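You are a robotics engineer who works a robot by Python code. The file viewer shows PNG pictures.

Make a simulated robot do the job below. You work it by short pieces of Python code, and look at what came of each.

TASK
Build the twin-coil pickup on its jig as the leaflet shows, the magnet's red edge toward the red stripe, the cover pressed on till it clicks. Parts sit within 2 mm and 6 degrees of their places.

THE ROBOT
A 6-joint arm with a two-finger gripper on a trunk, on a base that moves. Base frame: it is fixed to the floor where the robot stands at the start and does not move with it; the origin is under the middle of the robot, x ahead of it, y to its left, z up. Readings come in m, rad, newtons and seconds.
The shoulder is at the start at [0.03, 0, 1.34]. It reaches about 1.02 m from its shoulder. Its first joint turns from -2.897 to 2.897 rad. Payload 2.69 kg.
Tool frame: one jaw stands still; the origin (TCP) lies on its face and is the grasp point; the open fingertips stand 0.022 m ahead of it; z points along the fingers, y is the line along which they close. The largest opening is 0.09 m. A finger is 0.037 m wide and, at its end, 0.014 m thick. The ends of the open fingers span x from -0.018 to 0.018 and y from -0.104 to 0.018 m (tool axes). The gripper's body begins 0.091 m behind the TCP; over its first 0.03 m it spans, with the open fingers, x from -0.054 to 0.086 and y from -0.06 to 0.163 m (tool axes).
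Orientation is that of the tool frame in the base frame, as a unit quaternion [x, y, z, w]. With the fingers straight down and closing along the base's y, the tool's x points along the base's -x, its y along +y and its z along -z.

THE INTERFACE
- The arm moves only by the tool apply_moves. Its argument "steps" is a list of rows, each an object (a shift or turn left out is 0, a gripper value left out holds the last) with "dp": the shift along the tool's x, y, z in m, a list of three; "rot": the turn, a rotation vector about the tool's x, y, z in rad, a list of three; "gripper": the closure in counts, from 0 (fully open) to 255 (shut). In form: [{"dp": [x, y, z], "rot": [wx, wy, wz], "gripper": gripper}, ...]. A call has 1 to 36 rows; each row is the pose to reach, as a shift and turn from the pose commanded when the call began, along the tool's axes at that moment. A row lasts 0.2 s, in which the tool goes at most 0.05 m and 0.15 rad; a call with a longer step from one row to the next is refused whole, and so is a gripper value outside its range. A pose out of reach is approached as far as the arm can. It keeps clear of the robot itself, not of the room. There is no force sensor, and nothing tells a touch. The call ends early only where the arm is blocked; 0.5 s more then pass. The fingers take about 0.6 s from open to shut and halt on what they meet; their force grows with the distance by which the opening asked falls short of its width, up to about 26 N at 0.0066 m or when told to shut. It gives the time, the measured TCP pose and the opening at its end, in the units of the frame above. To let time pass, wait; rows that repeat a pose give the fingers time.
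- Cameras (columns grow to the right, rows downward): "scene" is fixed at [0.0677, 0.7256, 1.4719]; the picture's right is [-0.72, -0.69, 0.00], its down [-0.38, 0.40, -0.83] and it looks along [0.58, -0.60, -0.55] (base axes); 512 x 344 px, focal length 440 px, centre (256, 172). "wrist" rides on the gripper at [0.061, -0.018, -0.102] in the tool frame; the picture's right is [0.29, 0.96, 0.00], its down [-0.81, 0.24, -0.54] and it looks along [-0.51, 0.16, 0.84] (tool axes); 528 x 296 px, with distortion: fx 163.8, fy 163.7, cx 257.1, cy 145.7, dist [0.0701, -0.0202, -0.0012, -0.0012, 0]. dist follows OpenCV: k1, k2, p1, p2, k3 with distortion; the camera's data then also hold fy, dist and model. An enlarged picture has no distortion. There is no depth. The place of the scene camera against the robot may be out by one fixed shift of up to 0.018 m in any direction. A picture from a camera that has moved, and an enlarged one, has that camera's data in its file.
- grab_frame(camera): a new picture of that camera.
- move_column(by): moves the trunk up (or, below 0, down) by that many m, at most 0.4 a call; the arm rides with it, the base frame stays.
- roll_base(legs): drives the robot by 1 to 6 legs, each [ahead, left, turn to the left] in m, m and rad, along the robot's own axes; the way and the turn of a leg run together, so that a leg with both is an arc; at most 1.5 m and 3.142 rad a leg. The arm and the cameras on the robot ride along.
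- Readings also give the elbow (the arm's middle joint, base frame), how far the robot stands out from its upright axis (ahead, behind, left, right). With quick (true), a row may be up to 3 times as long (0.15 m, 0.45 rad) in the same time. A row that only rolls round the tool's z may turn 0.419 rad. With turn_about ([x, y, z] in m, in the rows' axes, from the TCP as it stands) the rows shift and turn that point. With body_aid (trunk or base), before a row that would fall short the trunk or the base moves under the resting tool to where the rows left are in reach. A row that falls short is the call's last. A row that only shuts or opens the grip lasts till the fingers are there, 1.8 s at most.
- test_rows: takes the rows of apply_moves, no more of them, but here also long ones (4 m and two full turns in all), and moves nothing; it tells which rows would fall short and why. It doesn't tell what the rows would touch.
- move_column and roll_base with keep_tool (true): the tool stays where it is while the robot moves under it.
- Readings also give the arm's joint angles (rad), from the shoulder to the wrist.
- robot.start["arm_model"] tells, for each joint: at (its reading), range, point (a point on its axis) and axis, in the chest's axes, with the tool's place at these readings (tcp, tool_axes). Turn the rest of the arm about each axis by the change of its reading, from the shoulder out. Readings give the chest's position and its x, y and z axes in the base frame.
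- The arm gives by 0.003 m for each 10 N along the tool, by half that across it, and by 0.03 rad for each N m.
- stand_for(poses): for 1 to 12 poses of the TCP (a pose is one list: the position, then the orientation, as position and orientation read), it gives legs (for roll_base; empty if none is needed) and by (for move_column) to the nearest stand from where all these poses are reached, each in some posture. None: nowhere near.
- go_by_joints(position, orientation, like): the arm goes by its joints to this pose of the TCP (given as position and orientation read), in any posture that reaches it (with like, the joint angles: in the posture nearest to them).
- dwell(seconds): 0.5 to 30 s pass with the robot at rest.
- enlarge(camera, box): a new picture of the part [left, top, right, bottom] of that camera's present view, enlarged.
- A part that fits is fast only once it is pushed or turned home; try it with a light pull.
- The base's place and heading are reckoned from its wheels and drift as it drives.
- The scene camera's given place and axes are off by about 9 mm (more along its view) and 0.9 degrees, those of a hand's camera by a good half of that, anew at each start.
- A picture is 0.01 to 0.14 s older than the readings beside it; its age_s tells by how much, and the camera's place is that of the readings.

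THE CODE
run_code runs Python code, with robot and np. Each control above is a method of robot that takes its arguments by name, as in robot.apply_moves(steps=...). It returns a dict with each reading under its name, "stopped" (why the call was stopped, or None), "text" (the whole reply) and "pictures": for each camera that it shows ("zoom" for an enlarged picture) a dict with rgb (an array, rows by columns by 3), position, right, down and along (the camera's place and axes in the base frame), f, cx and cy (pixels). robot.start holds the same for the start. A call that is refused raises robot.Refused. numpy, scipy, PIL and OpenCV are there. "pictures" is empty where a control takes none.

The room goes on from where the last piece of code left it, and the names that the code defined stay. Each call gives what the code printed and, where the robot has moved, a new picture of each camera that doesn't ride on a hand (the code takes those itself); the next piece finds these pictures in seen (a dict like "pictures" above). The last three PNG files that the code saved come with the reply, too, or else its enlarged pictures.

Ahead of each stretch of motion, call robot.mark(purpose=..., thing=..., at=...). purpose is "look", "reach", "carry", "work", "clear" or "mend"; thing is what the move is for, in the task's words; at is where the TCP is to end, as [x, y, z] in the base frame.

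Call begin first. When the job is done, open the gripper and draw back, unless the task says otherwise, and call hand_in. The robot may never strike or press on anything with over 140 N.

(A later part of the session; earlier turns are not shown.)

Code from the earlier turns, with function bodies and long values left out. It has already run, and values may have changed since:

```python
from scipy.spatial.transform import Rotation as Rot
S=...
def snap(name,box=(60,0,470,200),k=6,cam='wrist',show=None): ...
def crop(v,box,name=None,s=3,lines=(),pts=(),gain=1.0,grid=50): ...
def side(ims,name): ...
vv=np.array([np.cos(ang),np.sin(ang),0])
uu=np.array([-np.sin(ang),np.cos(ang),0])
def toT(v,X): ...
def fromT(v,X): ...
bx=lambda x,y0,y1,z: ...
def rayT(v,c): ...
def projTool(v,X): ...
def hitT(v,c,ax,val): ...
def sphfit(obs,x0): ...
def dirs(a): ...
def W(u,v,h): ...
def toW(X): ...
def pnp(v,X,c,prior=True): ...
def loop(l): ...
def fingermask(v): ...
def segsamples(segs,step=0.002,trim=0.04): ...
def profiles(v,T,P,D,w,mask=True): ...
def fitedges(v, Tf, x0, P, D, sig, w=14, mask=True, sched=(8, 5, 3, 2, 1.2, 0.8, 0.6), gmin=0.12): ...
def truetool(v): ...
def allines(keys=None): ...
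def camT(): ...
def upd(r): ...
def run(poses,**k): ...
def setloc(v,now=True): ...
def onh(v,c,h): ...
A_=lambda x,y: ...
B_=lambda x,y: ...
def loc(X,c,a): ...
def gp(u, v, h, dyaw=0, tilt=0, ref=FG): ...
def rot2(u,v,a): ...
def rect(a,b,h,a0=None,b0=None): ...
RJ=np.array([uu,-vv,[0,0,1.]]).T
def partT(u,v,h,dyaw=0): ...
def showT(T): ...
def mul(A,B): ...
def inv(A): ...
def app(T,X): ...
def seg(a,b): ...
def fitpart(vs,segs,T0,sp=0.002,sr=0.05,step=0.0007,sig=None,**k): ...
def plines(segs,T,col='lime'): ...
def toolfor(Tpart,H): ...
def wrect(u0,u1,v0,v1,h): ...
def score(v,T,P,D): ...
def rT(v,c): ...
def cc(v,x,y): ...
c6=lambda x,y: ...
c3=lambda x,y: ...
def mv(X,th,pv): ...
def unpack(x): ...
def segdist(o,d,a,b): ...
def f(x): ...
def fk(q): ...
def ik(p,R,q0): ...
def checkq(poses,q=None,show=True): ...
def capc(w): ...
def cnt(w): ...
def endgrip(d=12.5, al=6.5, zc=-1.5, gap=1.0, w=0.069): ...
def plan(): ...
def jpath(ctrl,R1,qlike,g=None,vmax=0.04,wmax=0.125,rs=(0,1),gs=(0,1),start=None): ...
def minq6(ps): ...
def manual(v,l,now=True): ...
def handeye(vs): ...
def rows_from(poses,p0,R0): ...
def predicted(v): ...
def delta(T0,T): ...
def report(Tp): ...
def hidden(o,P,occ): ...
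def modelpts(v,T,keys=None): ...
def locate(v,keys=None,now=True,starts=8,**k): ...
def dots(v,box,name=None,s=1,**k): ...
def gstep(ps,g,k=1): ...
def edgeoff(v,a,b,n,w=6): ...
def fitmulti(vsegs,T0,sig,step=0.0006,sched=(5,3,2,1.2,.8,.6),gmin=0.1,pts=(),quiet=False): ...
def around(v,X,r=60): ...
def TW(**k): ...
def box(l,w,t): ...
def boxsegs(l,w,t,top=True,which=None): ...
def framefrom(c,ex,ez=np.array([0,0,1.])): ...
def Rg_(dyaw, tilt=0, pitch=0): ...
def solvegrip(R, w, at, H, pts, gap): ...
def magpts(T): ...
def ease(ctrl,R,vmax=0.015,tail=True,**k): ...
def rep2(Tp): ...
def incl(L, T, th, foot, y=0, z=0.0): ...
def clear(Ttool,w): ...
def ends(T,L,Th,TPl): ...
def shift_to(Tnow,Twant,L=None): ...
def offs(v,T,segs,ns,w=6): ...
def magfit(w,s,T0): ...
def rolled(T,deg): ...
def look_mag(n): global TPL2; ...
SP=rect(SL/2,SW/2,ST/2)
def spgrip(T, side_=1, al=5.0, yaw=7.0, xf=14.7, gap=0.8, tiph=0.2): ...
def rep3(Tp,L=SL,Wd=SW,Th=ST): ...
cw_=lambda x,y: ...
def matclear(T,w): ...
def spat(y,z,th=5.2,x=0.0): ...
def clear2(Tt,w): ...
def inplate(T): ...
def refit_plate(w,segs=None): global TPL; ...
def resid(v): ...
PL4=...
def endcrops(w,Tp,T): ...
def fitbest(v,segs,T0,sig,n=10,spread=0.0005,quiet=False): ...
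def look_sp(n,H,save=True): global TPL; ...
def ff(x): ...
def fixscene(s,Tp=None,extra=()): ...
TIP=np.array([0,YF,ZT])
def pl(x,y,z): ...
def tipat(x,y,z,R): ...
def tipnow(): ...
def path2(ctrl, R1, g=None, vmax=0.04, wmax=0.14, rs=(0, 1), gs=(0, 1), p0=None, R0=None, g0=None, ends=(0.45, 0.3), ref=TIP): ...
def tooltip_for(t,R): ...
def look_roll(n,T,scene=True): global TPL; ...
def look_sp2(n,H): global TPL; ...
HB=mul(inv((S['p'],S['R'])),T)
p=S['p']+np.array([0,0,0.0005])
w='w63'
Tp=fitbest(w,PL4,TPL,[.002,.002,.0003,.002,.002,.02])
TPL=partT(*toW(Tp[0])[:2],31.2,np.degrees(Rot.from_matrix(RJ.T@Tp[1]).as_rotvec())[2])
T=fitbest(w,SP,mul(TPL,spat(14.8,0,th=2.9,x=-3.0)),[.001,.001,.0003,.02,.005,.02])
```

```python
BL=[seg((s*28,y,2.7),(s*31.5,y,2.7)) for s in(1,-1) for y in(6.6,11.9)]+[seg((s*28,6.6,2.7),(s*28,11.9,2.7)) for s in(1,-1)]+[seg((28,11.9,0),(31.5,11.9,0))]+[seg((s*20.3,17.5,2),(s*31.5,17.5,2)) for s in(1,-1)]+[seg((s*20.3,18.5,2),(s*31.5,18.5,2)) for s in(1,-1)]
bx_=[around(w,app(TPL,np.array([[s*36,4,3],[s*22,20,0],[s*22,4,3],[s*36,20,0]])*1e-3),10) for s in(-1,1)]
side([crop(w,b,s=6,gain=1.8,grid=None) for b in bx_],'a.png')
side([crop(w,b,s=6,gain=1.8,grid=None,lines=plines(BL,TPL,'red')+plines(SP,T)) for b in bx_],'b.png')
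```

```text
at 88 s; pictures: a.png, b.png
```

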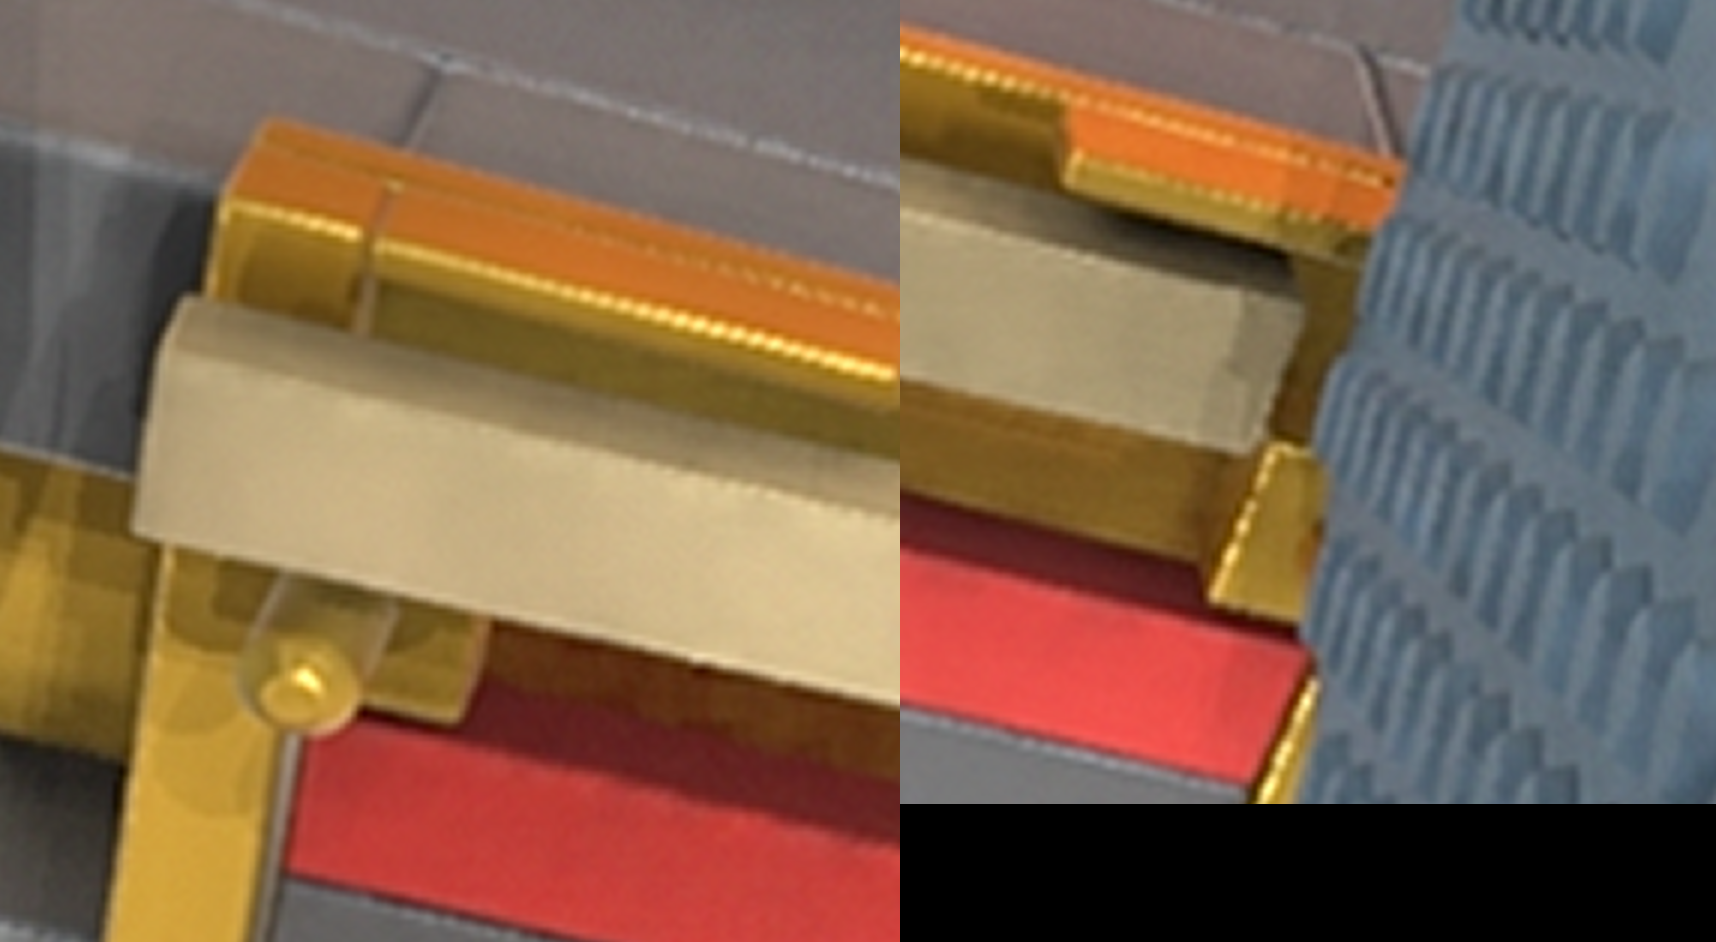

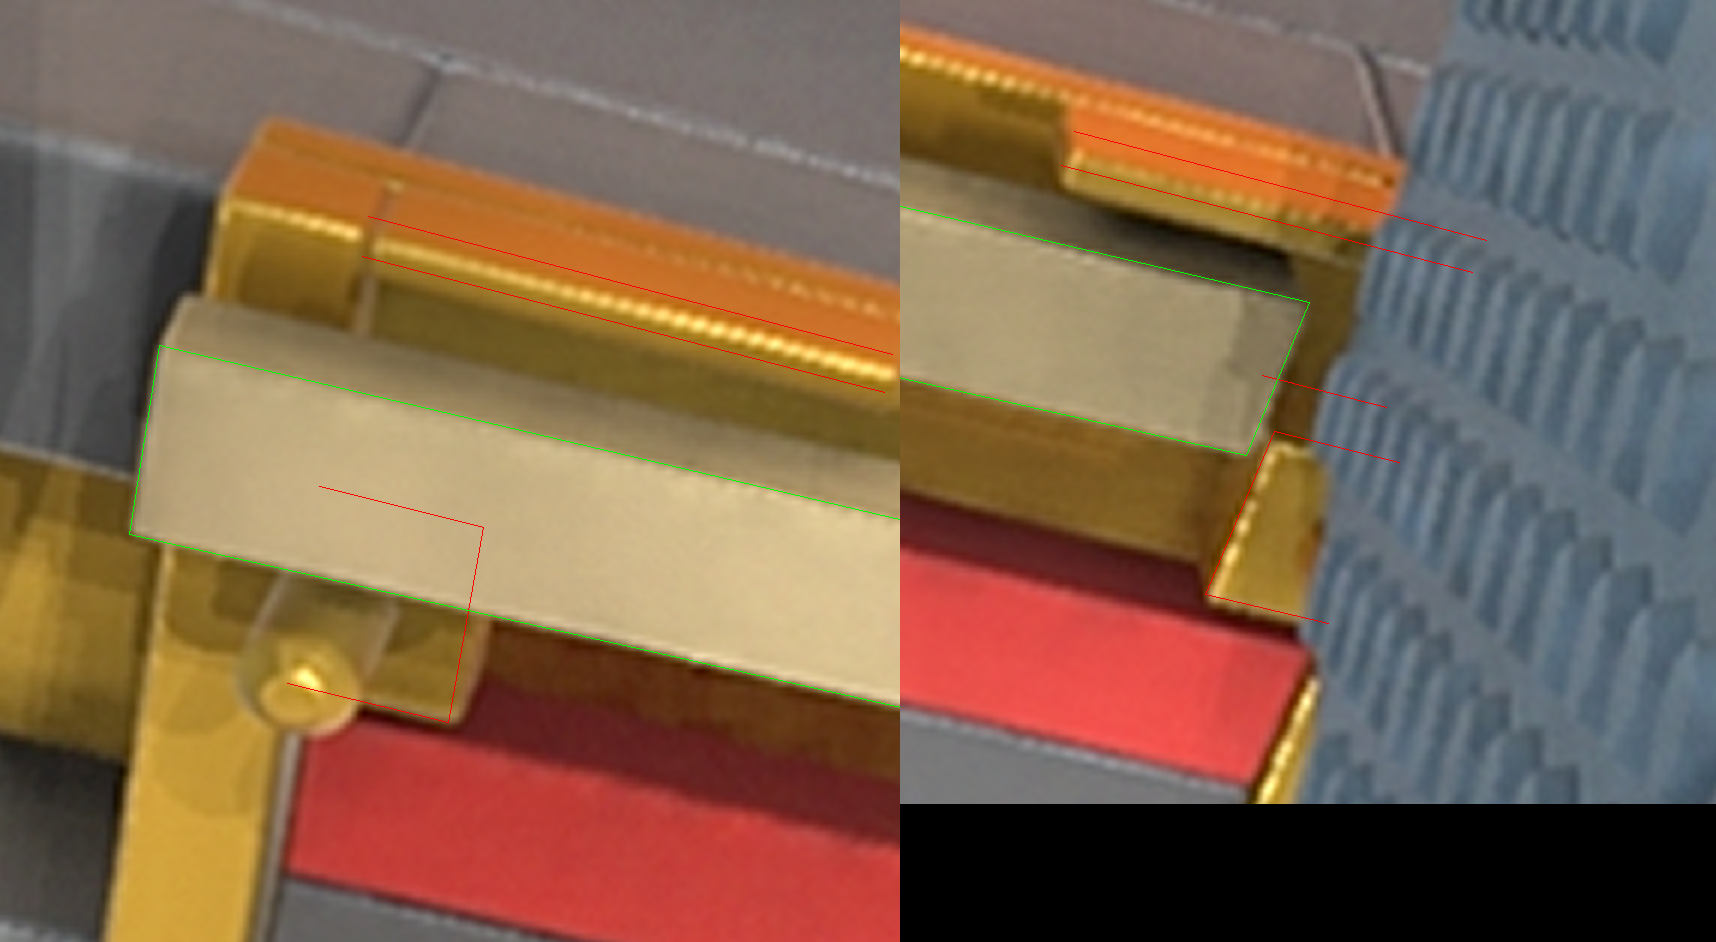

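```python
R1=S['R'];Tn=T
def tipc(): return np.round(app(mul(inv(TPL),(S['p'],S['R'])),TIP)*1e3,2)
print(tipc())
y0=24.5
ps=[(tipat(24,28.5,7.5,R1),R1,None),(tipat(11,26,9.0,R1),R1,None),(tipat(0.5,y0,8.0,R1),R1,None),(tipat(-1.5,y0,5.8,R1),R1,None),(tipat(-1.5,y0,4.6,R1),R1,None)]
robot.mark(purpose='work',thing='spacer',at=[float(x) for x in ps[-1][0]])
run(ps)
SPd=[seg((-30.9,2.35,1.6),(-5,2.35,1.6)),seg((-30.9,-2.35,1.6),(-3,-2.35,1.6)),seg((-30.9,-2.35,1.6),(-30.9,2.35,1.6)),seg((-30.9,2.35,-1.6),(-5,2.35,-1.6))]
def look_dr(n,T0):
    global TPL
    w='w%d'%n;snap(w,(40,0,440,200));locate(w,starts=6)
    Tp=fitbest(w,PL4,TPL,[.002,.002,.0003,.002,.002,.02]);TPL=partT(*toW(Tp[0])[:2],31.2,np.degrees(Rot.from_matrix(RJ.T@Tp[1]).as_rotvec())[2])
    T=fitbest(w,SPd,T0,[.002,.002,.00005,.002,.002,.02],spread=0.0007);print('ends',inplate(T),'tip',tipc())
    s='s%d'%n;snap(s,(200,175,285,232),cam='scene')
    side([crop(w,around(w,app(TPL,np.array([[20,25,12],[-40,-20,0],[-40,25,12],[20,-20,0]])*1e-3),15),s=2,gain=1.4,grid=None,lines=plines(SP,T)),crop(s,around(s,app(TPL,box(80,44,14)),10),s=3,gain=1.3)],'a.png');return T
T=look_dr(64,mul(TPL,spat(13.9,0,th=2.94,x=-3.85)))
```

```text
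[26.67 29.21  3.59]
t 89.0 rows 5 tip [ -2.03 -24.2   38.69] yaw 111.30 read-aim mm [2.1 1.2 2.1] deg [-0.03 -0.04  0.07] w 0.0648 g 71 stopped None
   {'n': 937, 'inl': 934, 'med': 0.09, 'sd': array([0.04, 0.04, 0.02, 0.21, 0.15, 0.11])} vs reading [ 1.4 -0.1 -0.3 -0.6 -0.6  0.6]
w64 tip [ -1.18 -24.47  39.25] yaw 111.34 true-aim uvh [ 0.85 -0.27  0.56] deg [0.03 0.05 0.04]
  part uvh [ 0.54  0.56 31.15] roll(+v side down) -0.01 pitch(+u end down) -0.04 yaw -0.17 79.5 163 142 0.23
  part uvh [ -3.34 -13.44  34.38] roll(+v side down) -0.04 pitch(+u end down) 2.93 yaw -0.73 64.8 139 103 0.61
ends [[26.86, 13.68, 0.0], [-34.85, 14.29, 3.16]] tip [-0.83 25.11  5.16]
at 89 s; pictures: scene, a.png
```

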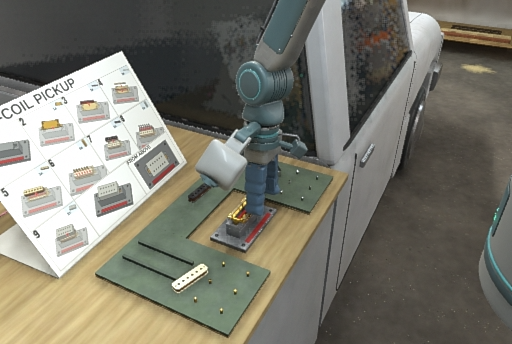

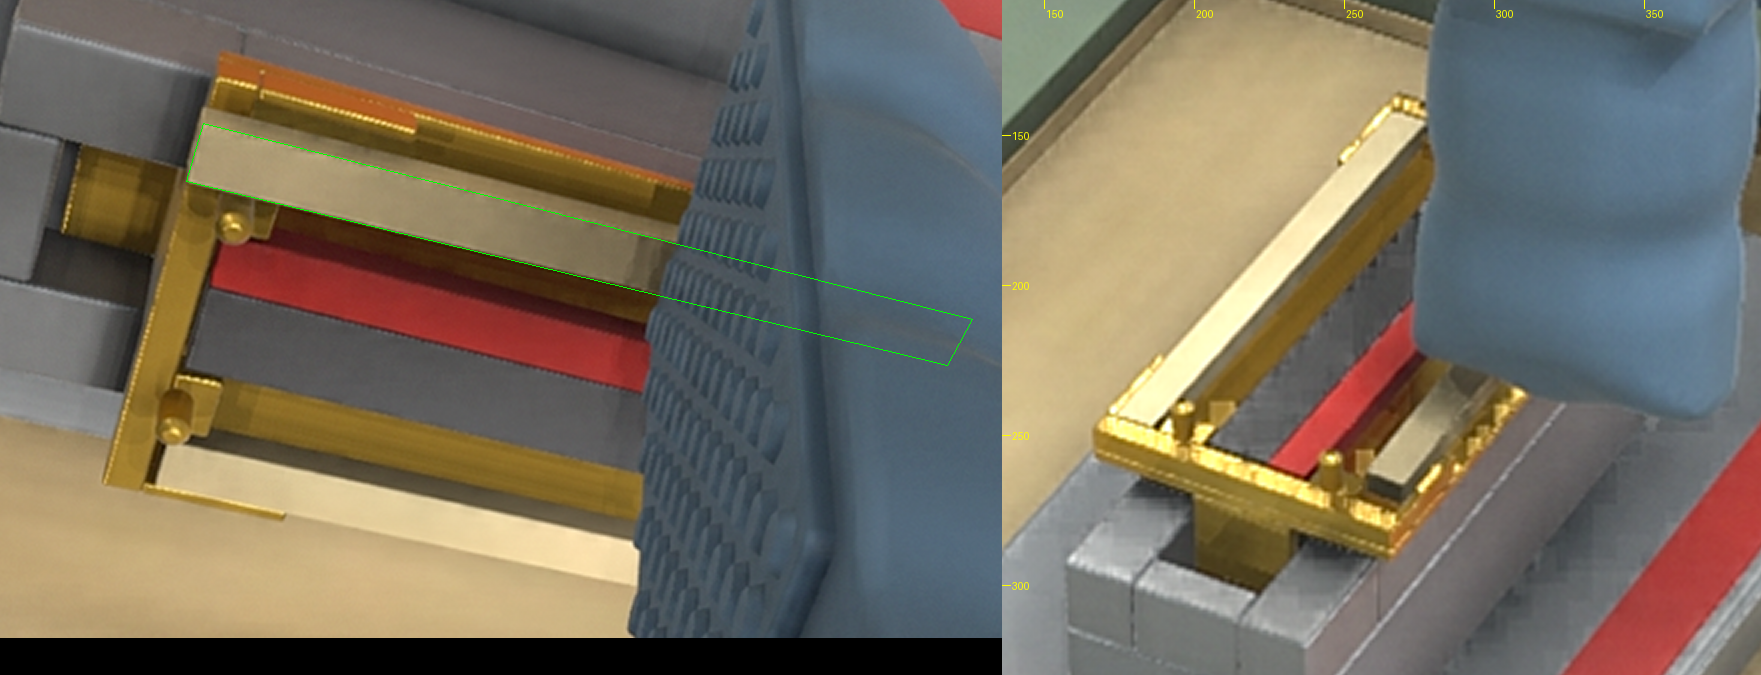

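```python
R1=S['R'];c=tipc()
run([(tipat(c[0],c[1],3.9,R1),R1,None),(tipat(c[0],c[1]+0.5,3.8,R1),R1,None),(tipat(c[0],c[1]+1.0,3.8,R1),R1,None)])
T=look_dr(65,mul(TPL,spat(14.5,0,th=2.94,x=-3.85)))
```

```text
t 89.7 rows 3 tip [ -1.18 -25.46  37.89] yaw 111.34 read-aim mm [3.7 0.6 2.6] deg [-0.03 -0.31  0.01] w 0.0648 g 71 stopped None
   {'n': 930, 'inl': 930, 'med': 0.1, 'sd': array([0.04, 0.05, 0.02, 0.21, 0.15, 0.11])} vs reading [ 0.9 -0.8 -0.2  2.5 -1.8 -0.1]
w65 tip [ -1.8  -24.08  38.5 ] yaw 111.34 true-aim uvh [-0.62  1.38  0.61] deg [-0.1  -0.01 -0.02]
  part uvh [ 0.49  0.52 31.19] roll(+v side down) -0.02 pitch(+u end down) -0.05 yaw -0.09 79.1 162 136 0.3
  part uvh [ -3.62 -13.51  34.4 ] roll(+v side down) -0.04 pitch(+u end down) 2.93 yaw -0.33 66.7 139 93 0.36
ends [[26.65, 13.89, 0.02], [-35.07, 14.15, 3.19]] tip [-1.36 24.68  4.41]
at 90 s; pictures: scene, a.png
```

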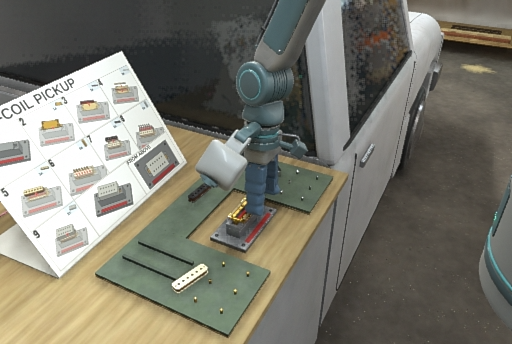

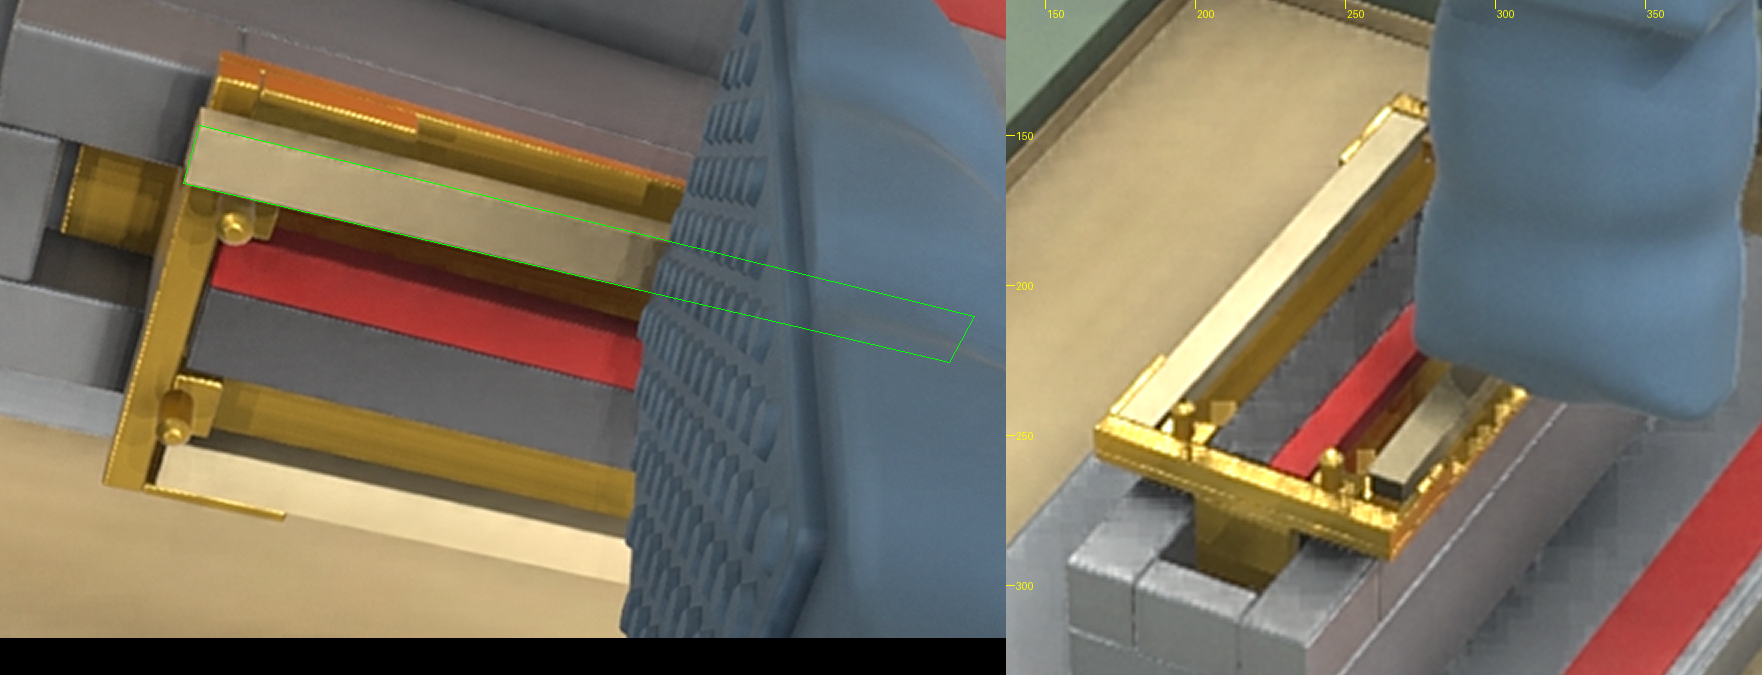

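```python
R1=S['R'];c=tipc()
run([(tipat(c[0]+0.4,c[1]+0.4,c[2]+0.1,R1),R1,None),(tipat(c[0]+1.0,c[1]+0.7,c[2]+0.1,R1),R1,None)])
T=look_dr(66,mul(TPL,spat(14.5,0,th=2.94,x=-3.6)))
```

```text
t 90.3 rows 2 tip [ -0.79 -24.78  38.6 ] yaw 111.34 read-aim mm [ 0.4 -0.5  1.7] deg [-0.05 -0.2   0.03] w 0.0648 g 71 stopped None
   {'n': 928, 'inl': 928, 'med': 0.09, 'sd': array([0.04, 0.04, 0.02, 0.21, 0.15, 0.11])} vs reading [ 0.3 -0.4 -1.   0.8 -0.  -1.5]
w66 tip [ -1.11 -25.35  38.63] yaw 111.26 true-aim uvh [-0.32 -0.57  0.03] deg [-0.12 -0.02 -0.09]
  part uvh [ 0.49  0.15 31.31] roll(+v side down) 0.00 pitch(+u end down) 0.02 yaw 0.24 79.9 164 118 0.32
  part uvh [ -3.9  -13.86  34.43] roll(+v side down) -0.05 pitch(+u end down) 2.93 yaw -0.42 66.1 139 90 0.56
ends [[26.45, 13.67, 0.05], [-35.27, 14.39, 3.21]] tip [-0.53 25.59  4.54]
at 90 s; pictures: scene, a.png
```

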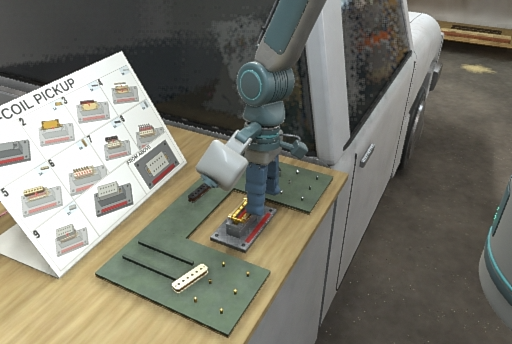

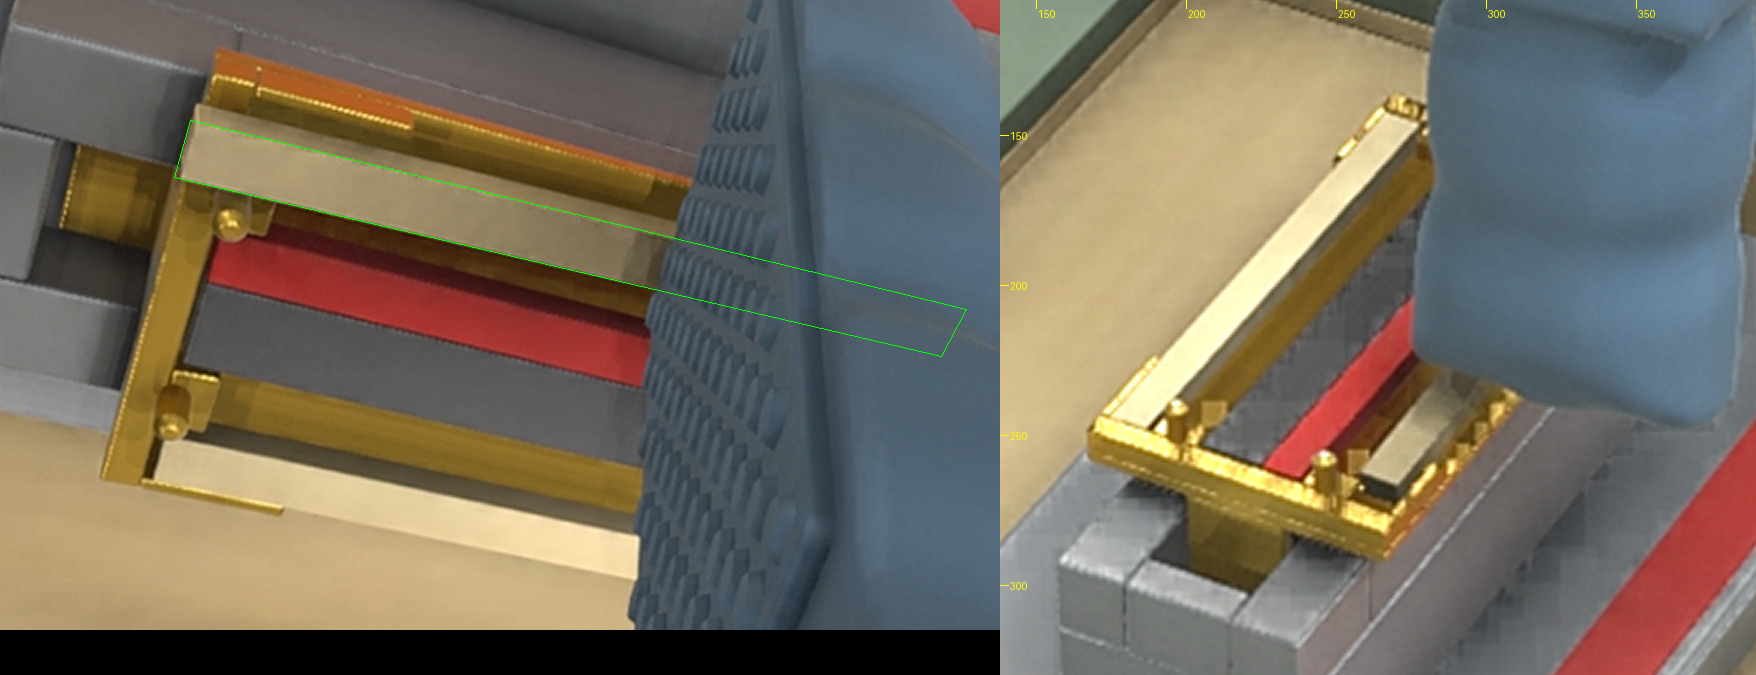

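```python
R1=S['R'];c=tipc()
run([(tipat(c[0],c[1],c[2]-0.7,R1),R1,None),(tipat(c[0]+0.4,c[1]+0.7,c[2]-0.7,R1),R1,None),(tipat(c[0]+1.0,c[1]+1.3,c[2]-0.7,R1),R1,None)])
T=look_dr(67,mul(TPL,spat(14.5,0,th=2.94,x=-3.2)))
```

```text
t 91.3 rows 3 tip [ -0.11 -26.66  37.93] yaw 111.26 read-aim mm [ 1.5 -0.1  3.4] deg [-0.09  0.04  0.02] w 0.0648 g 71 stopped None
   {'n': 930, 'inl': 930, 'med': 0.09, 'sd': array([0.04, 0.05, 0.02, 0.21, 0.15, 0.11])} vs reading [ 1.1 -1.1 -0.1  2.4  1.1  0.4]
w67 tip [ -0.93 -25.87  38.46] yaw 111.26 true-aim uvh [-0.82  0.79  0.54] deg [-0.01 -0.01 -0.  ]
  part uvh [ 0.53  0.13 31.2 ] roll(+v side down) -0.01 pitch(+u end down) -0.04 yaw -0.18 79.0 163 132 0.27
  part uvh [ -3.89 -13.99  34.44] roll(+v side down) -0.07 pitch(+u end down) 2.93 yaw -0.47 66.6 139 86 0.55
ends [[26.32, 13.95, 0.07], [-35.4, 14.26, 3.23]] tip [-0.59 26.07  4.38]
at 91 s; pictures: scene, a.png
```

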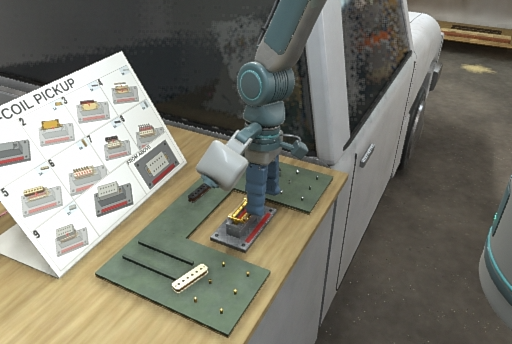

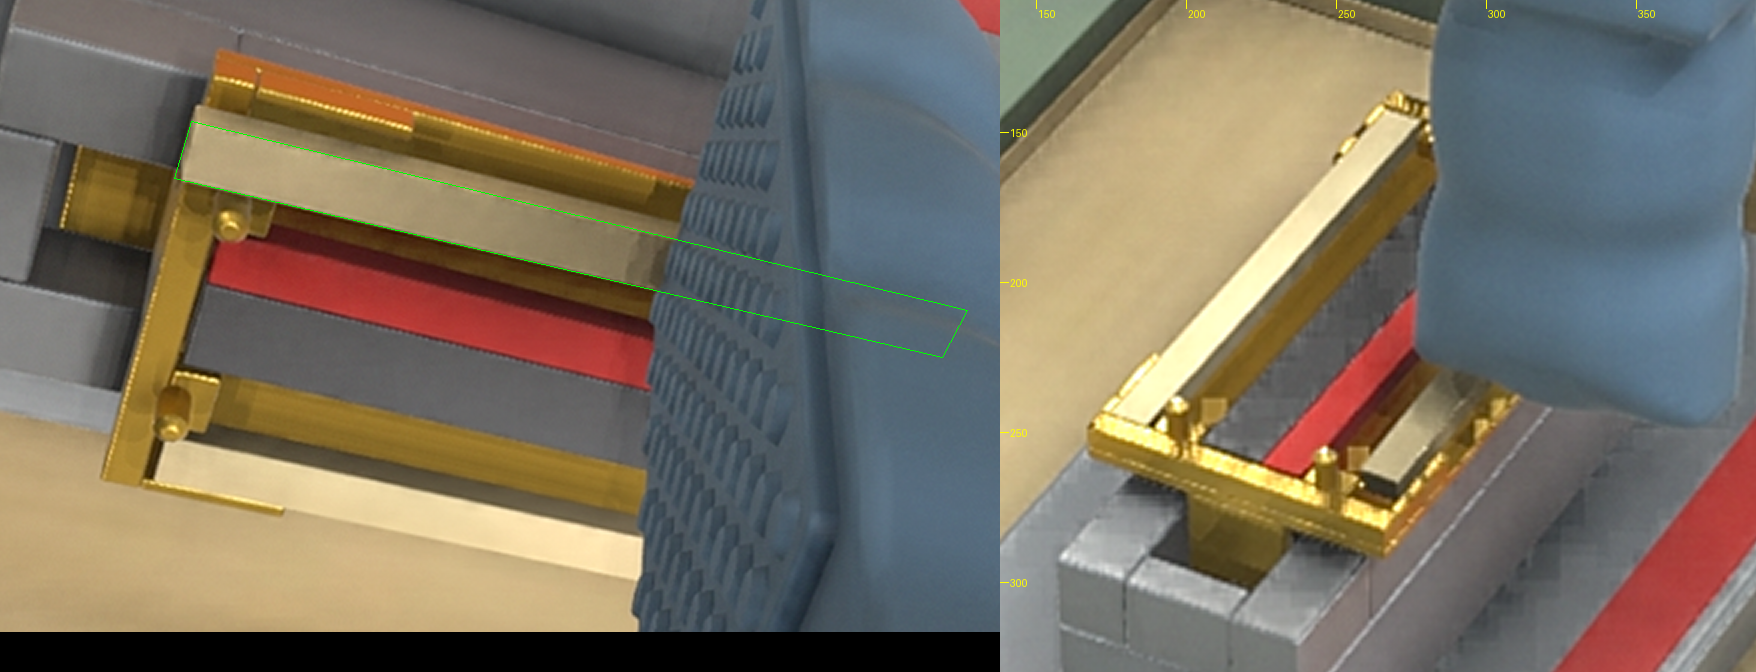

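```python
R1=S['R'];c=tipc()
run([(tipat(c[0]+0.8,c[1],c[2],R1),R1,None),(tipat(c[0]+1.6,c[1],c[2],R1),R1,None)])
T=look_dr(68,mul(TPL,spat(14.5,0,th=2.94,x=-2.6)))
```

```text
t 91.8 rows 2 tip [  0.66 -25.87  38.47] yaw 111.26 read-aim mm [0.3 0.4 2.7] deg [-0.06 -0.06  0.13] w 0.0648 g 71 stopped None
   {'n': 926, 'inl': 926, 'med': 0.09, 'sd': array([0.04, 0.05, 0.02, 0.21, 0.15, 0.11])} vs reading [ 0.8 -0.8 -0.7  1.7  1.  -0.3]
w68 tip [ -0.51 -26.74  38.49] yaw 111.25 true-aim uvh [-1.17 -0.87  0.03] deg [ 0.01  0.01 -0.01]
  part uvh [ 0.55 -0.11 31.2 ] roll(+v side down) -0.02 pitch(+u end down) -0.03 yaw -0.06 78.7 163 137 0.28
  part uvh [ -3.91 -14.24  34.48] roll(+v side down) -0.04 pitch(+u end down) 2.94 yaw -0.36 65.7 139 84 0.59
ends [[26.31, 13.97, 0.1], [-35.41, 14.29, 3.27]] tip [-0.12 26.71  4.41]
at 92 s; pictures: scene, a.png
```

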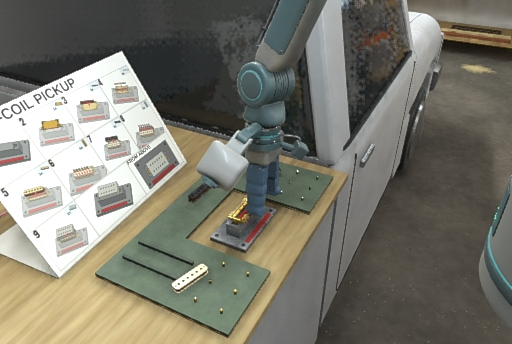

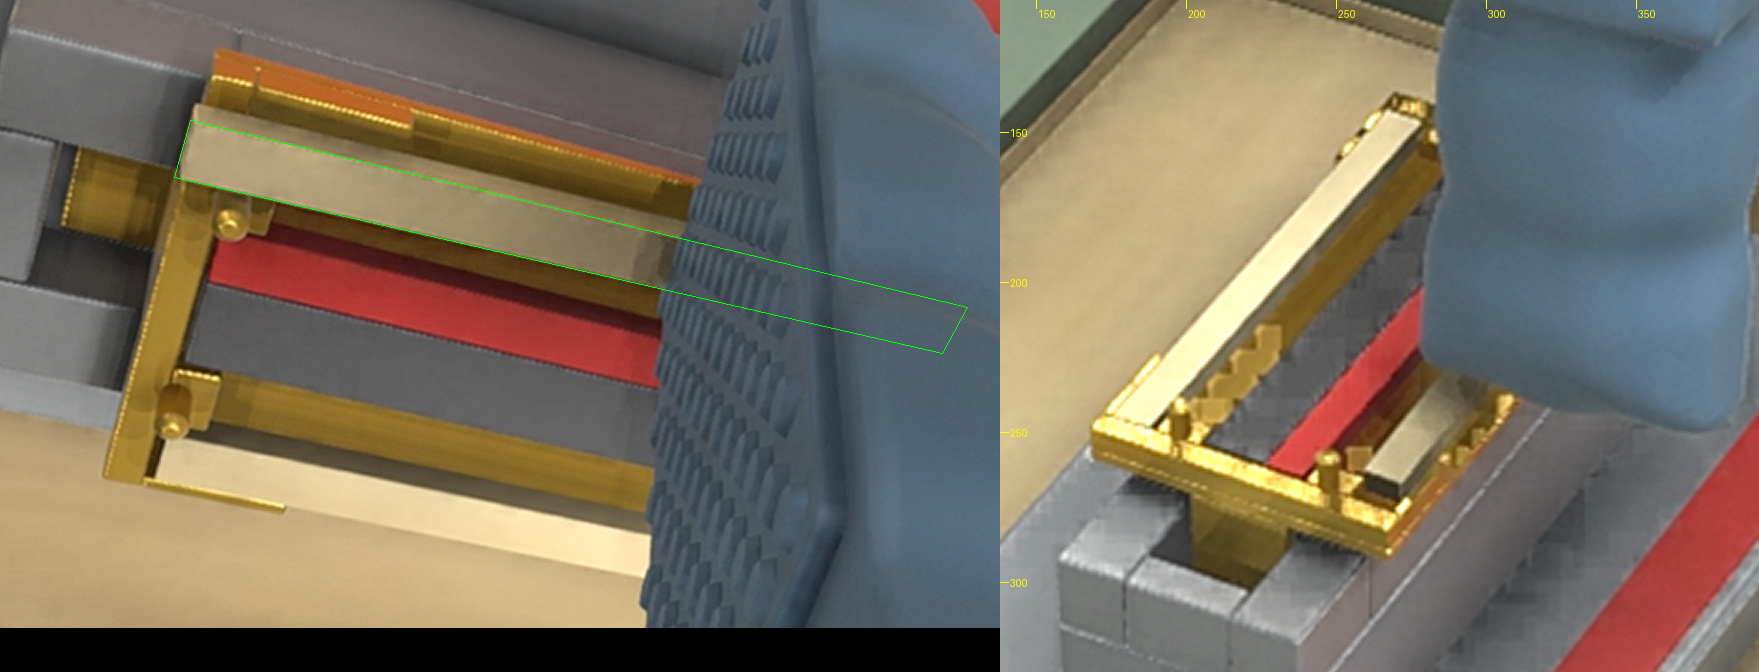

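```python
R1=S['R'];c=tipc()
S['p']=S['p']+0.00293*uu-0.00073*vv+np.array([0,0,-0.00121])   # the order that stands
ps=[(tipat(c[0]+0.5,c[1],6.5,R1),R1,None),(tipat(0,20,9,R1),R1,None),(tipat(0,4,9.5,R1),R1,None),(tipat(0,-8,8,R1),R1,None),(tipat(0,-9.6,5.2,R1),R1,None),(tipat(0,-9.2,4.0,R1),R1,None)]
robot.mark(purpose='mend',thing='spacer',at=[float(x) for x in ps[-1][0]])
run(ps)
T=look_dr(69,mul(TPL,spat(14.1,0,th=2.94,x=-3.8)))
```

```text
t 93.3 rows 6 tip [-0.42  9.17 38.09] yaw 111.25 read-aim mm [ 0.6 -0.   1.3] deg [ 0.28 -0.02  0.27] w 0.0648 g 71 stopped None
   {'n': 1003, 'inl': 851, 'med': 0.11, 'sd': array([0.04, 0.04, 0.02, 0.2 , 0.16, 0.12])} vs reading [ 2.  -0.9  0.3  2.2 -1.3  0.5]
w69 tip [-0.63  9.18 37.34] yaw 111.37 true-aim uvh [-0.2   0.01 -0.74] deg [-0.01  0.16  0.12]
  part uvh [ 0.54 -0.3  31.1 ] roll(+v side down) -0.01 pitch(+u end down) -0.02 yaw -0.01 149.1 300 267 0.19
  part uvh [ -3.6 -14.3  34.4] roll(+v side down) 0.06 pitch(+u end down) 2.93 yaw -0.15 69.4 139 128 0.46
ends [[26.64, 13.92, 0.02], [-35.07, 14.07, 3.19]] tip [-0.2  -9.41  3.26]
at 93 s; pictures: scene, a.png
```

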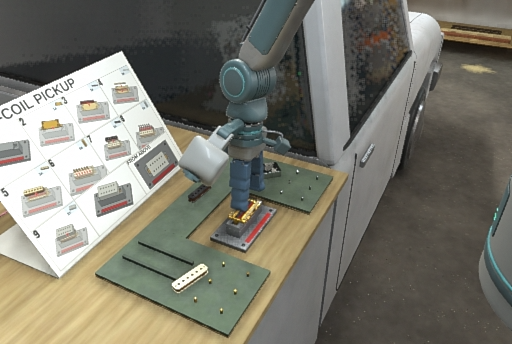

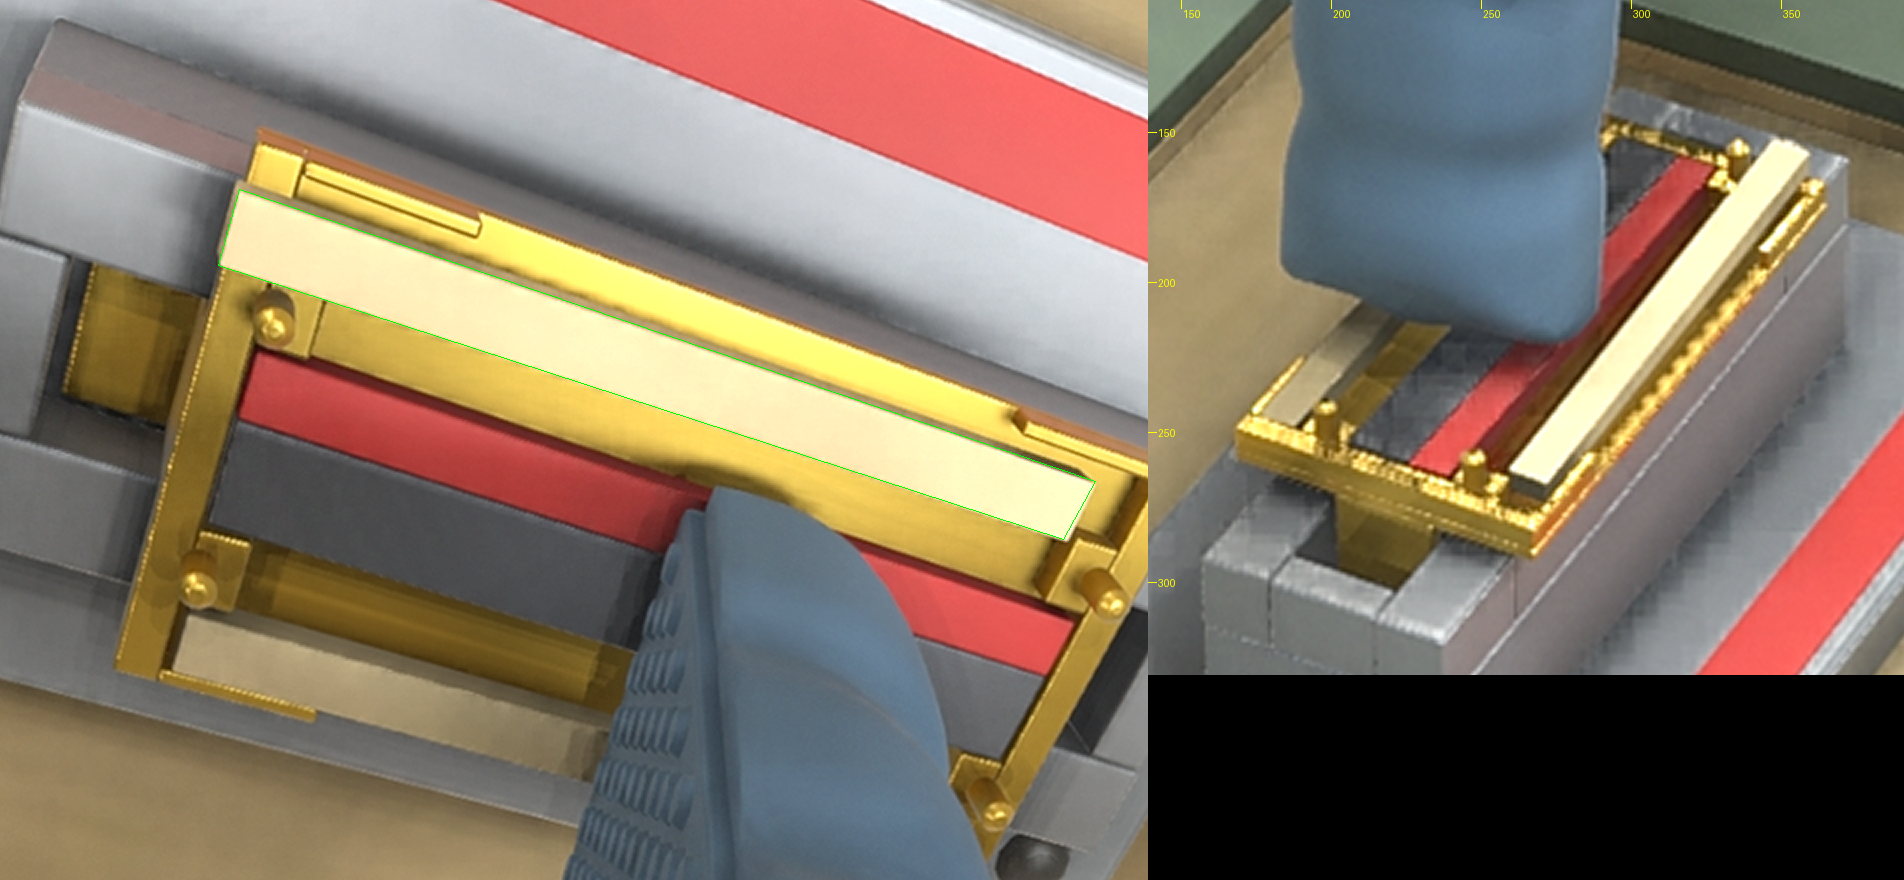

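```python
R1=S['R'];c=tipc()
def look_full(n,T0,z=True):
    global TPL
    w='w%d'%n;snap(w,(40,0,440,200));locate(w,starts=6)
    Tp=fitbest(w,PL4,TPL,[.002,.002,.0003,.002,.002,.02]);TPL=partT(*toW(Tp[0])[:2],31.2,np.degrees(Rot.from_matrix(RJ.T@Tp[1]).as_rotvec())[2])
    T=fitbest(w,SP,T0,[.002,.002,.00005 if z else .001,.002,.002 if z else .03,.02],spread=0.0007);print('ends',inplate(T),'tip',tipc())
    crop(w,around(w,app(TPL,np.array([[40,25,12],[-40,-20,0],[-40,25,12],[40,-20,0]])*1e-3),15),'a.png',s=2,gain=1.0,grid=None,lines=plines(SP,T));return T
run([(tipat(c[0],c[1]+dy,3.7,R1),R1,None) for dy in(1.5,2.7,3.2)])
T=look_full(70,mul(TPL,spat(14.3,0,th=2.94,x=-3.9)))
```

```text
t 94.2 rows 3 tip [-0.63  5.98 37.78] yaw 111.37 read-aim mm [1.7 0.8 2.2] deg [ 0.12 -0.05  0.14] w 0.0648 g 71 stopped None
   {'n': 995, 'inl': 945, 'med': 0.09, 'sd': array([0.03, 0.04, 0.02, 0.18, 0.13, 0.12])} vs reading [ 1.2 -0.3 -0.2  1.5  0.2 -0. ]
w70 tip [-0.96  6.56 37.38] yaw 111.37 true-aim uvh [-0.34  0.58 -0.4 ] deg [-0.06  0.01 -0.02]
  part uvh [ 0.52 -0.43 31.13] roll(+v side down) -0.00 pitch(+u end down) -0.01 yaw 0.08 146.4 295 254 0.22
  part uvh [ -3.59 -14.37  34.4 ] roll(+v side down) 0.05 pitch(+u end down) 2.88 yaw -0.11 110.0 220 217 0.27
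ends [[26.69, 13.85, 0.05], [-35.03, 14.05, 3.16]] tip [-0.53 -6.92  3.3 ]
at 94 s; pictures: scene, a.png
```

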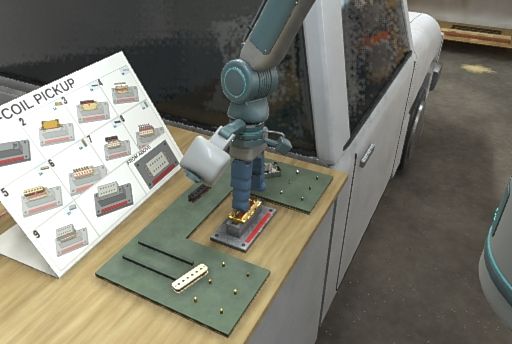

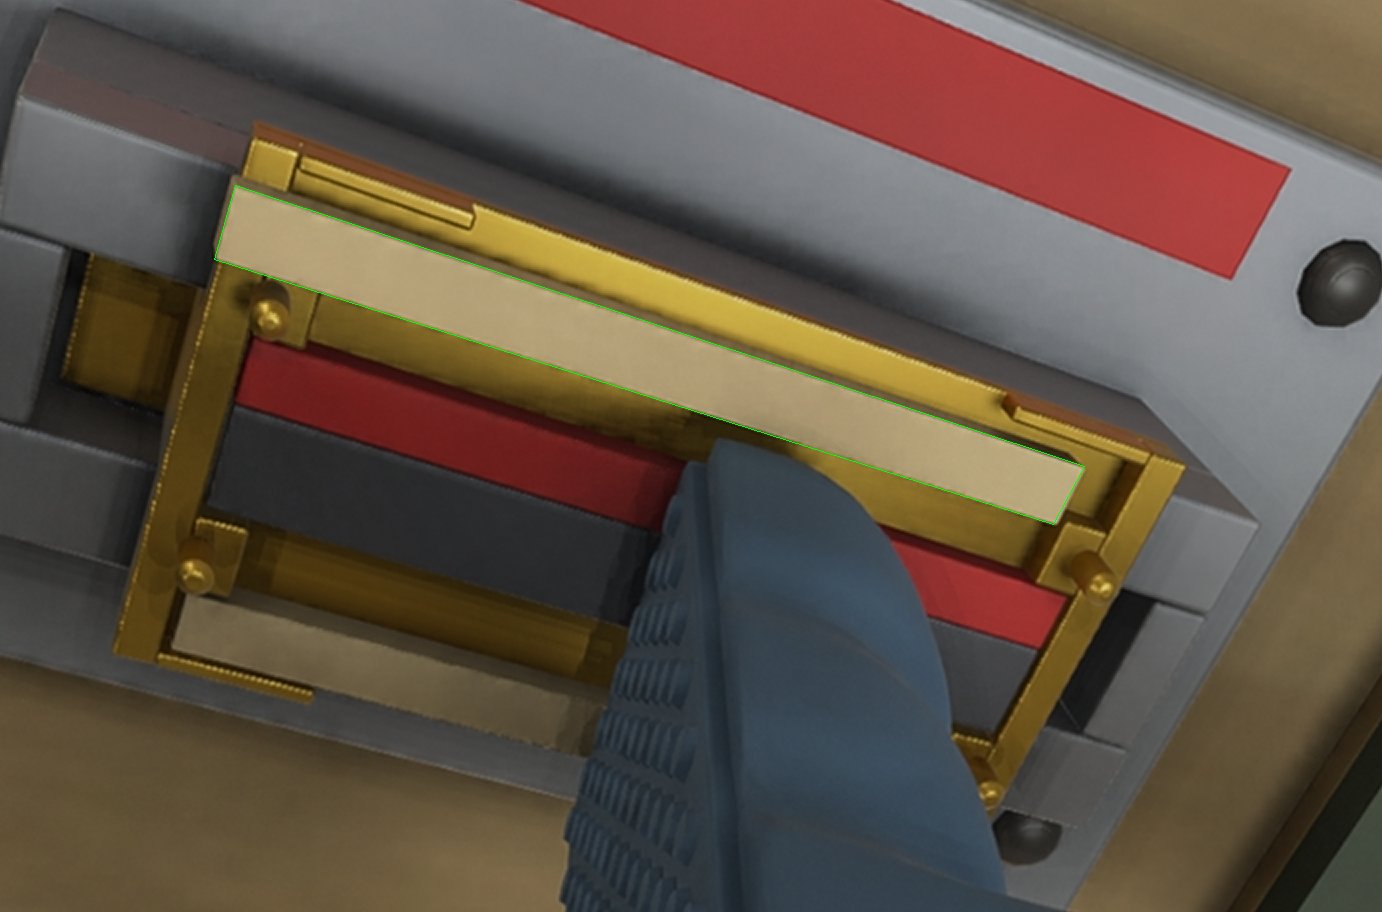

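```python
R1=S['R'];c=tipc()
run([(tipat(c[0],c[1]+dy,c[2]+0.2,R1),R1,None) for dy in(1.2,)])
T=look_full(71,mul(TPL,spat(14.3,0,th=2.94,x=-3.9)))
```

```text
t 94.7 rows 1 tip [-0.97  5.36 37.58] yaw 111.37 read-aim mm [0.5 1.  3.3] deg [0.1  0.   0.16] w 0.0648 g 71 stopped None
   {'n': 990, 'inl': 937, 'med': 0.09, 'sd': array([0.03, 0.04, 0.02, 0.18, 0.13, 0.12])} vs reading [ 0.7 -0.1  0.8  1.4 -0.8  1. ]
w71 tip [-1.38  5.14 37.43] yaw 111.34 true-aim uvh [-0.41 -0.22 -0.16] deg [ 0.06  0.01 -0.01]
  part uvh [ 0.51 -0.44 31.1 ] roll(+v side down) -0.04 pitch(+u end down) -0.01 yaw 0.03 144.4 293 267 0.2
  part uvh [ -3.61 -14.36  34.4 ] roll(+v side down) 0.03 pitch(+u end down) 2.88 yaw -0.12 100.0 200 197 0.21
ends [[26.67, 13.85, 0.05], [-35.05, 14.01, 3.16]] tip [-0.92 -5.5   3.34]
at 95 s; pictures: scene, a.png
```

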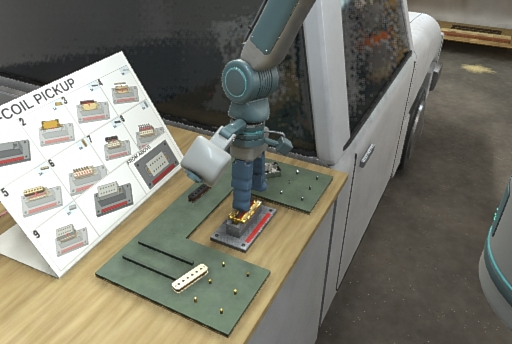

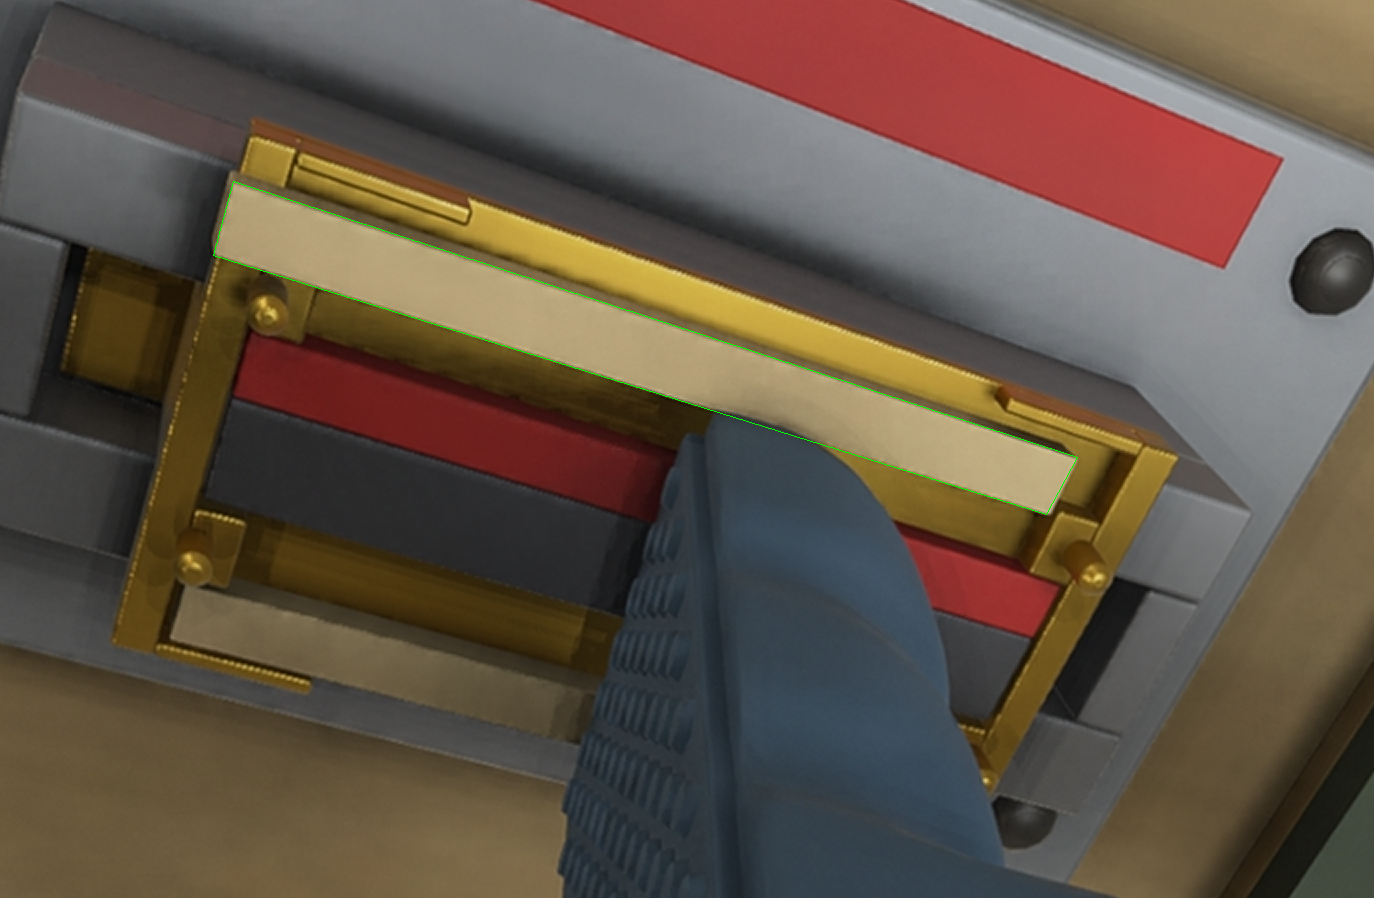

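```python
R1=S['R'];c=tipc()
run([(tipat(c[0],c[1]+dy,c[2],R1),R1,None) for dy in(0.9,)])
T=look_full(72,mul(TPL,spat(14.4,0,th=2.94,x=-4.1)))
```

```text
t 95.2 rows 1 tip [-1.38  4.24 37.42] yaw 111.34 read-aim mm [1.1 1.6 3.2] deg [ 0.1  -0.06  0.17] w 0.0648 g 71 stopped None
   {'n': 990, 'inl': 937, 'med': 0.09, 'sd': array([0.03, 0.04, 0.02, 0.18, 0.13, 0.12])} vs reading [ 1.4  0.   0.4  1.5 -0.9  0.7]
w72 tip [-0.89  4.45 37.6 ] yaw 111.37 true-aim uvh [0.49 0.21 0.17] deg [-0.04 -0.02  0.02]
  part uvh [ 0.49 -0.43 31.21] roll(+v side down) -0.04 pitch(+u end down) -0.02 yaw 0.03 143.7 291 262 0.21
  part uvh [ -3.97 -14.29  34.4 ] roll(+v side down) 0.03 pitch(+u end down) 2.93 yaw -0.13 96.1 197 190 0.16
ends [[26.33, 13.77, 0.02], [-35.39, 13.95, 3.18]] tip [-0.42 -4.81  3.51]
at 95 s; pictures: scene, a.png
```

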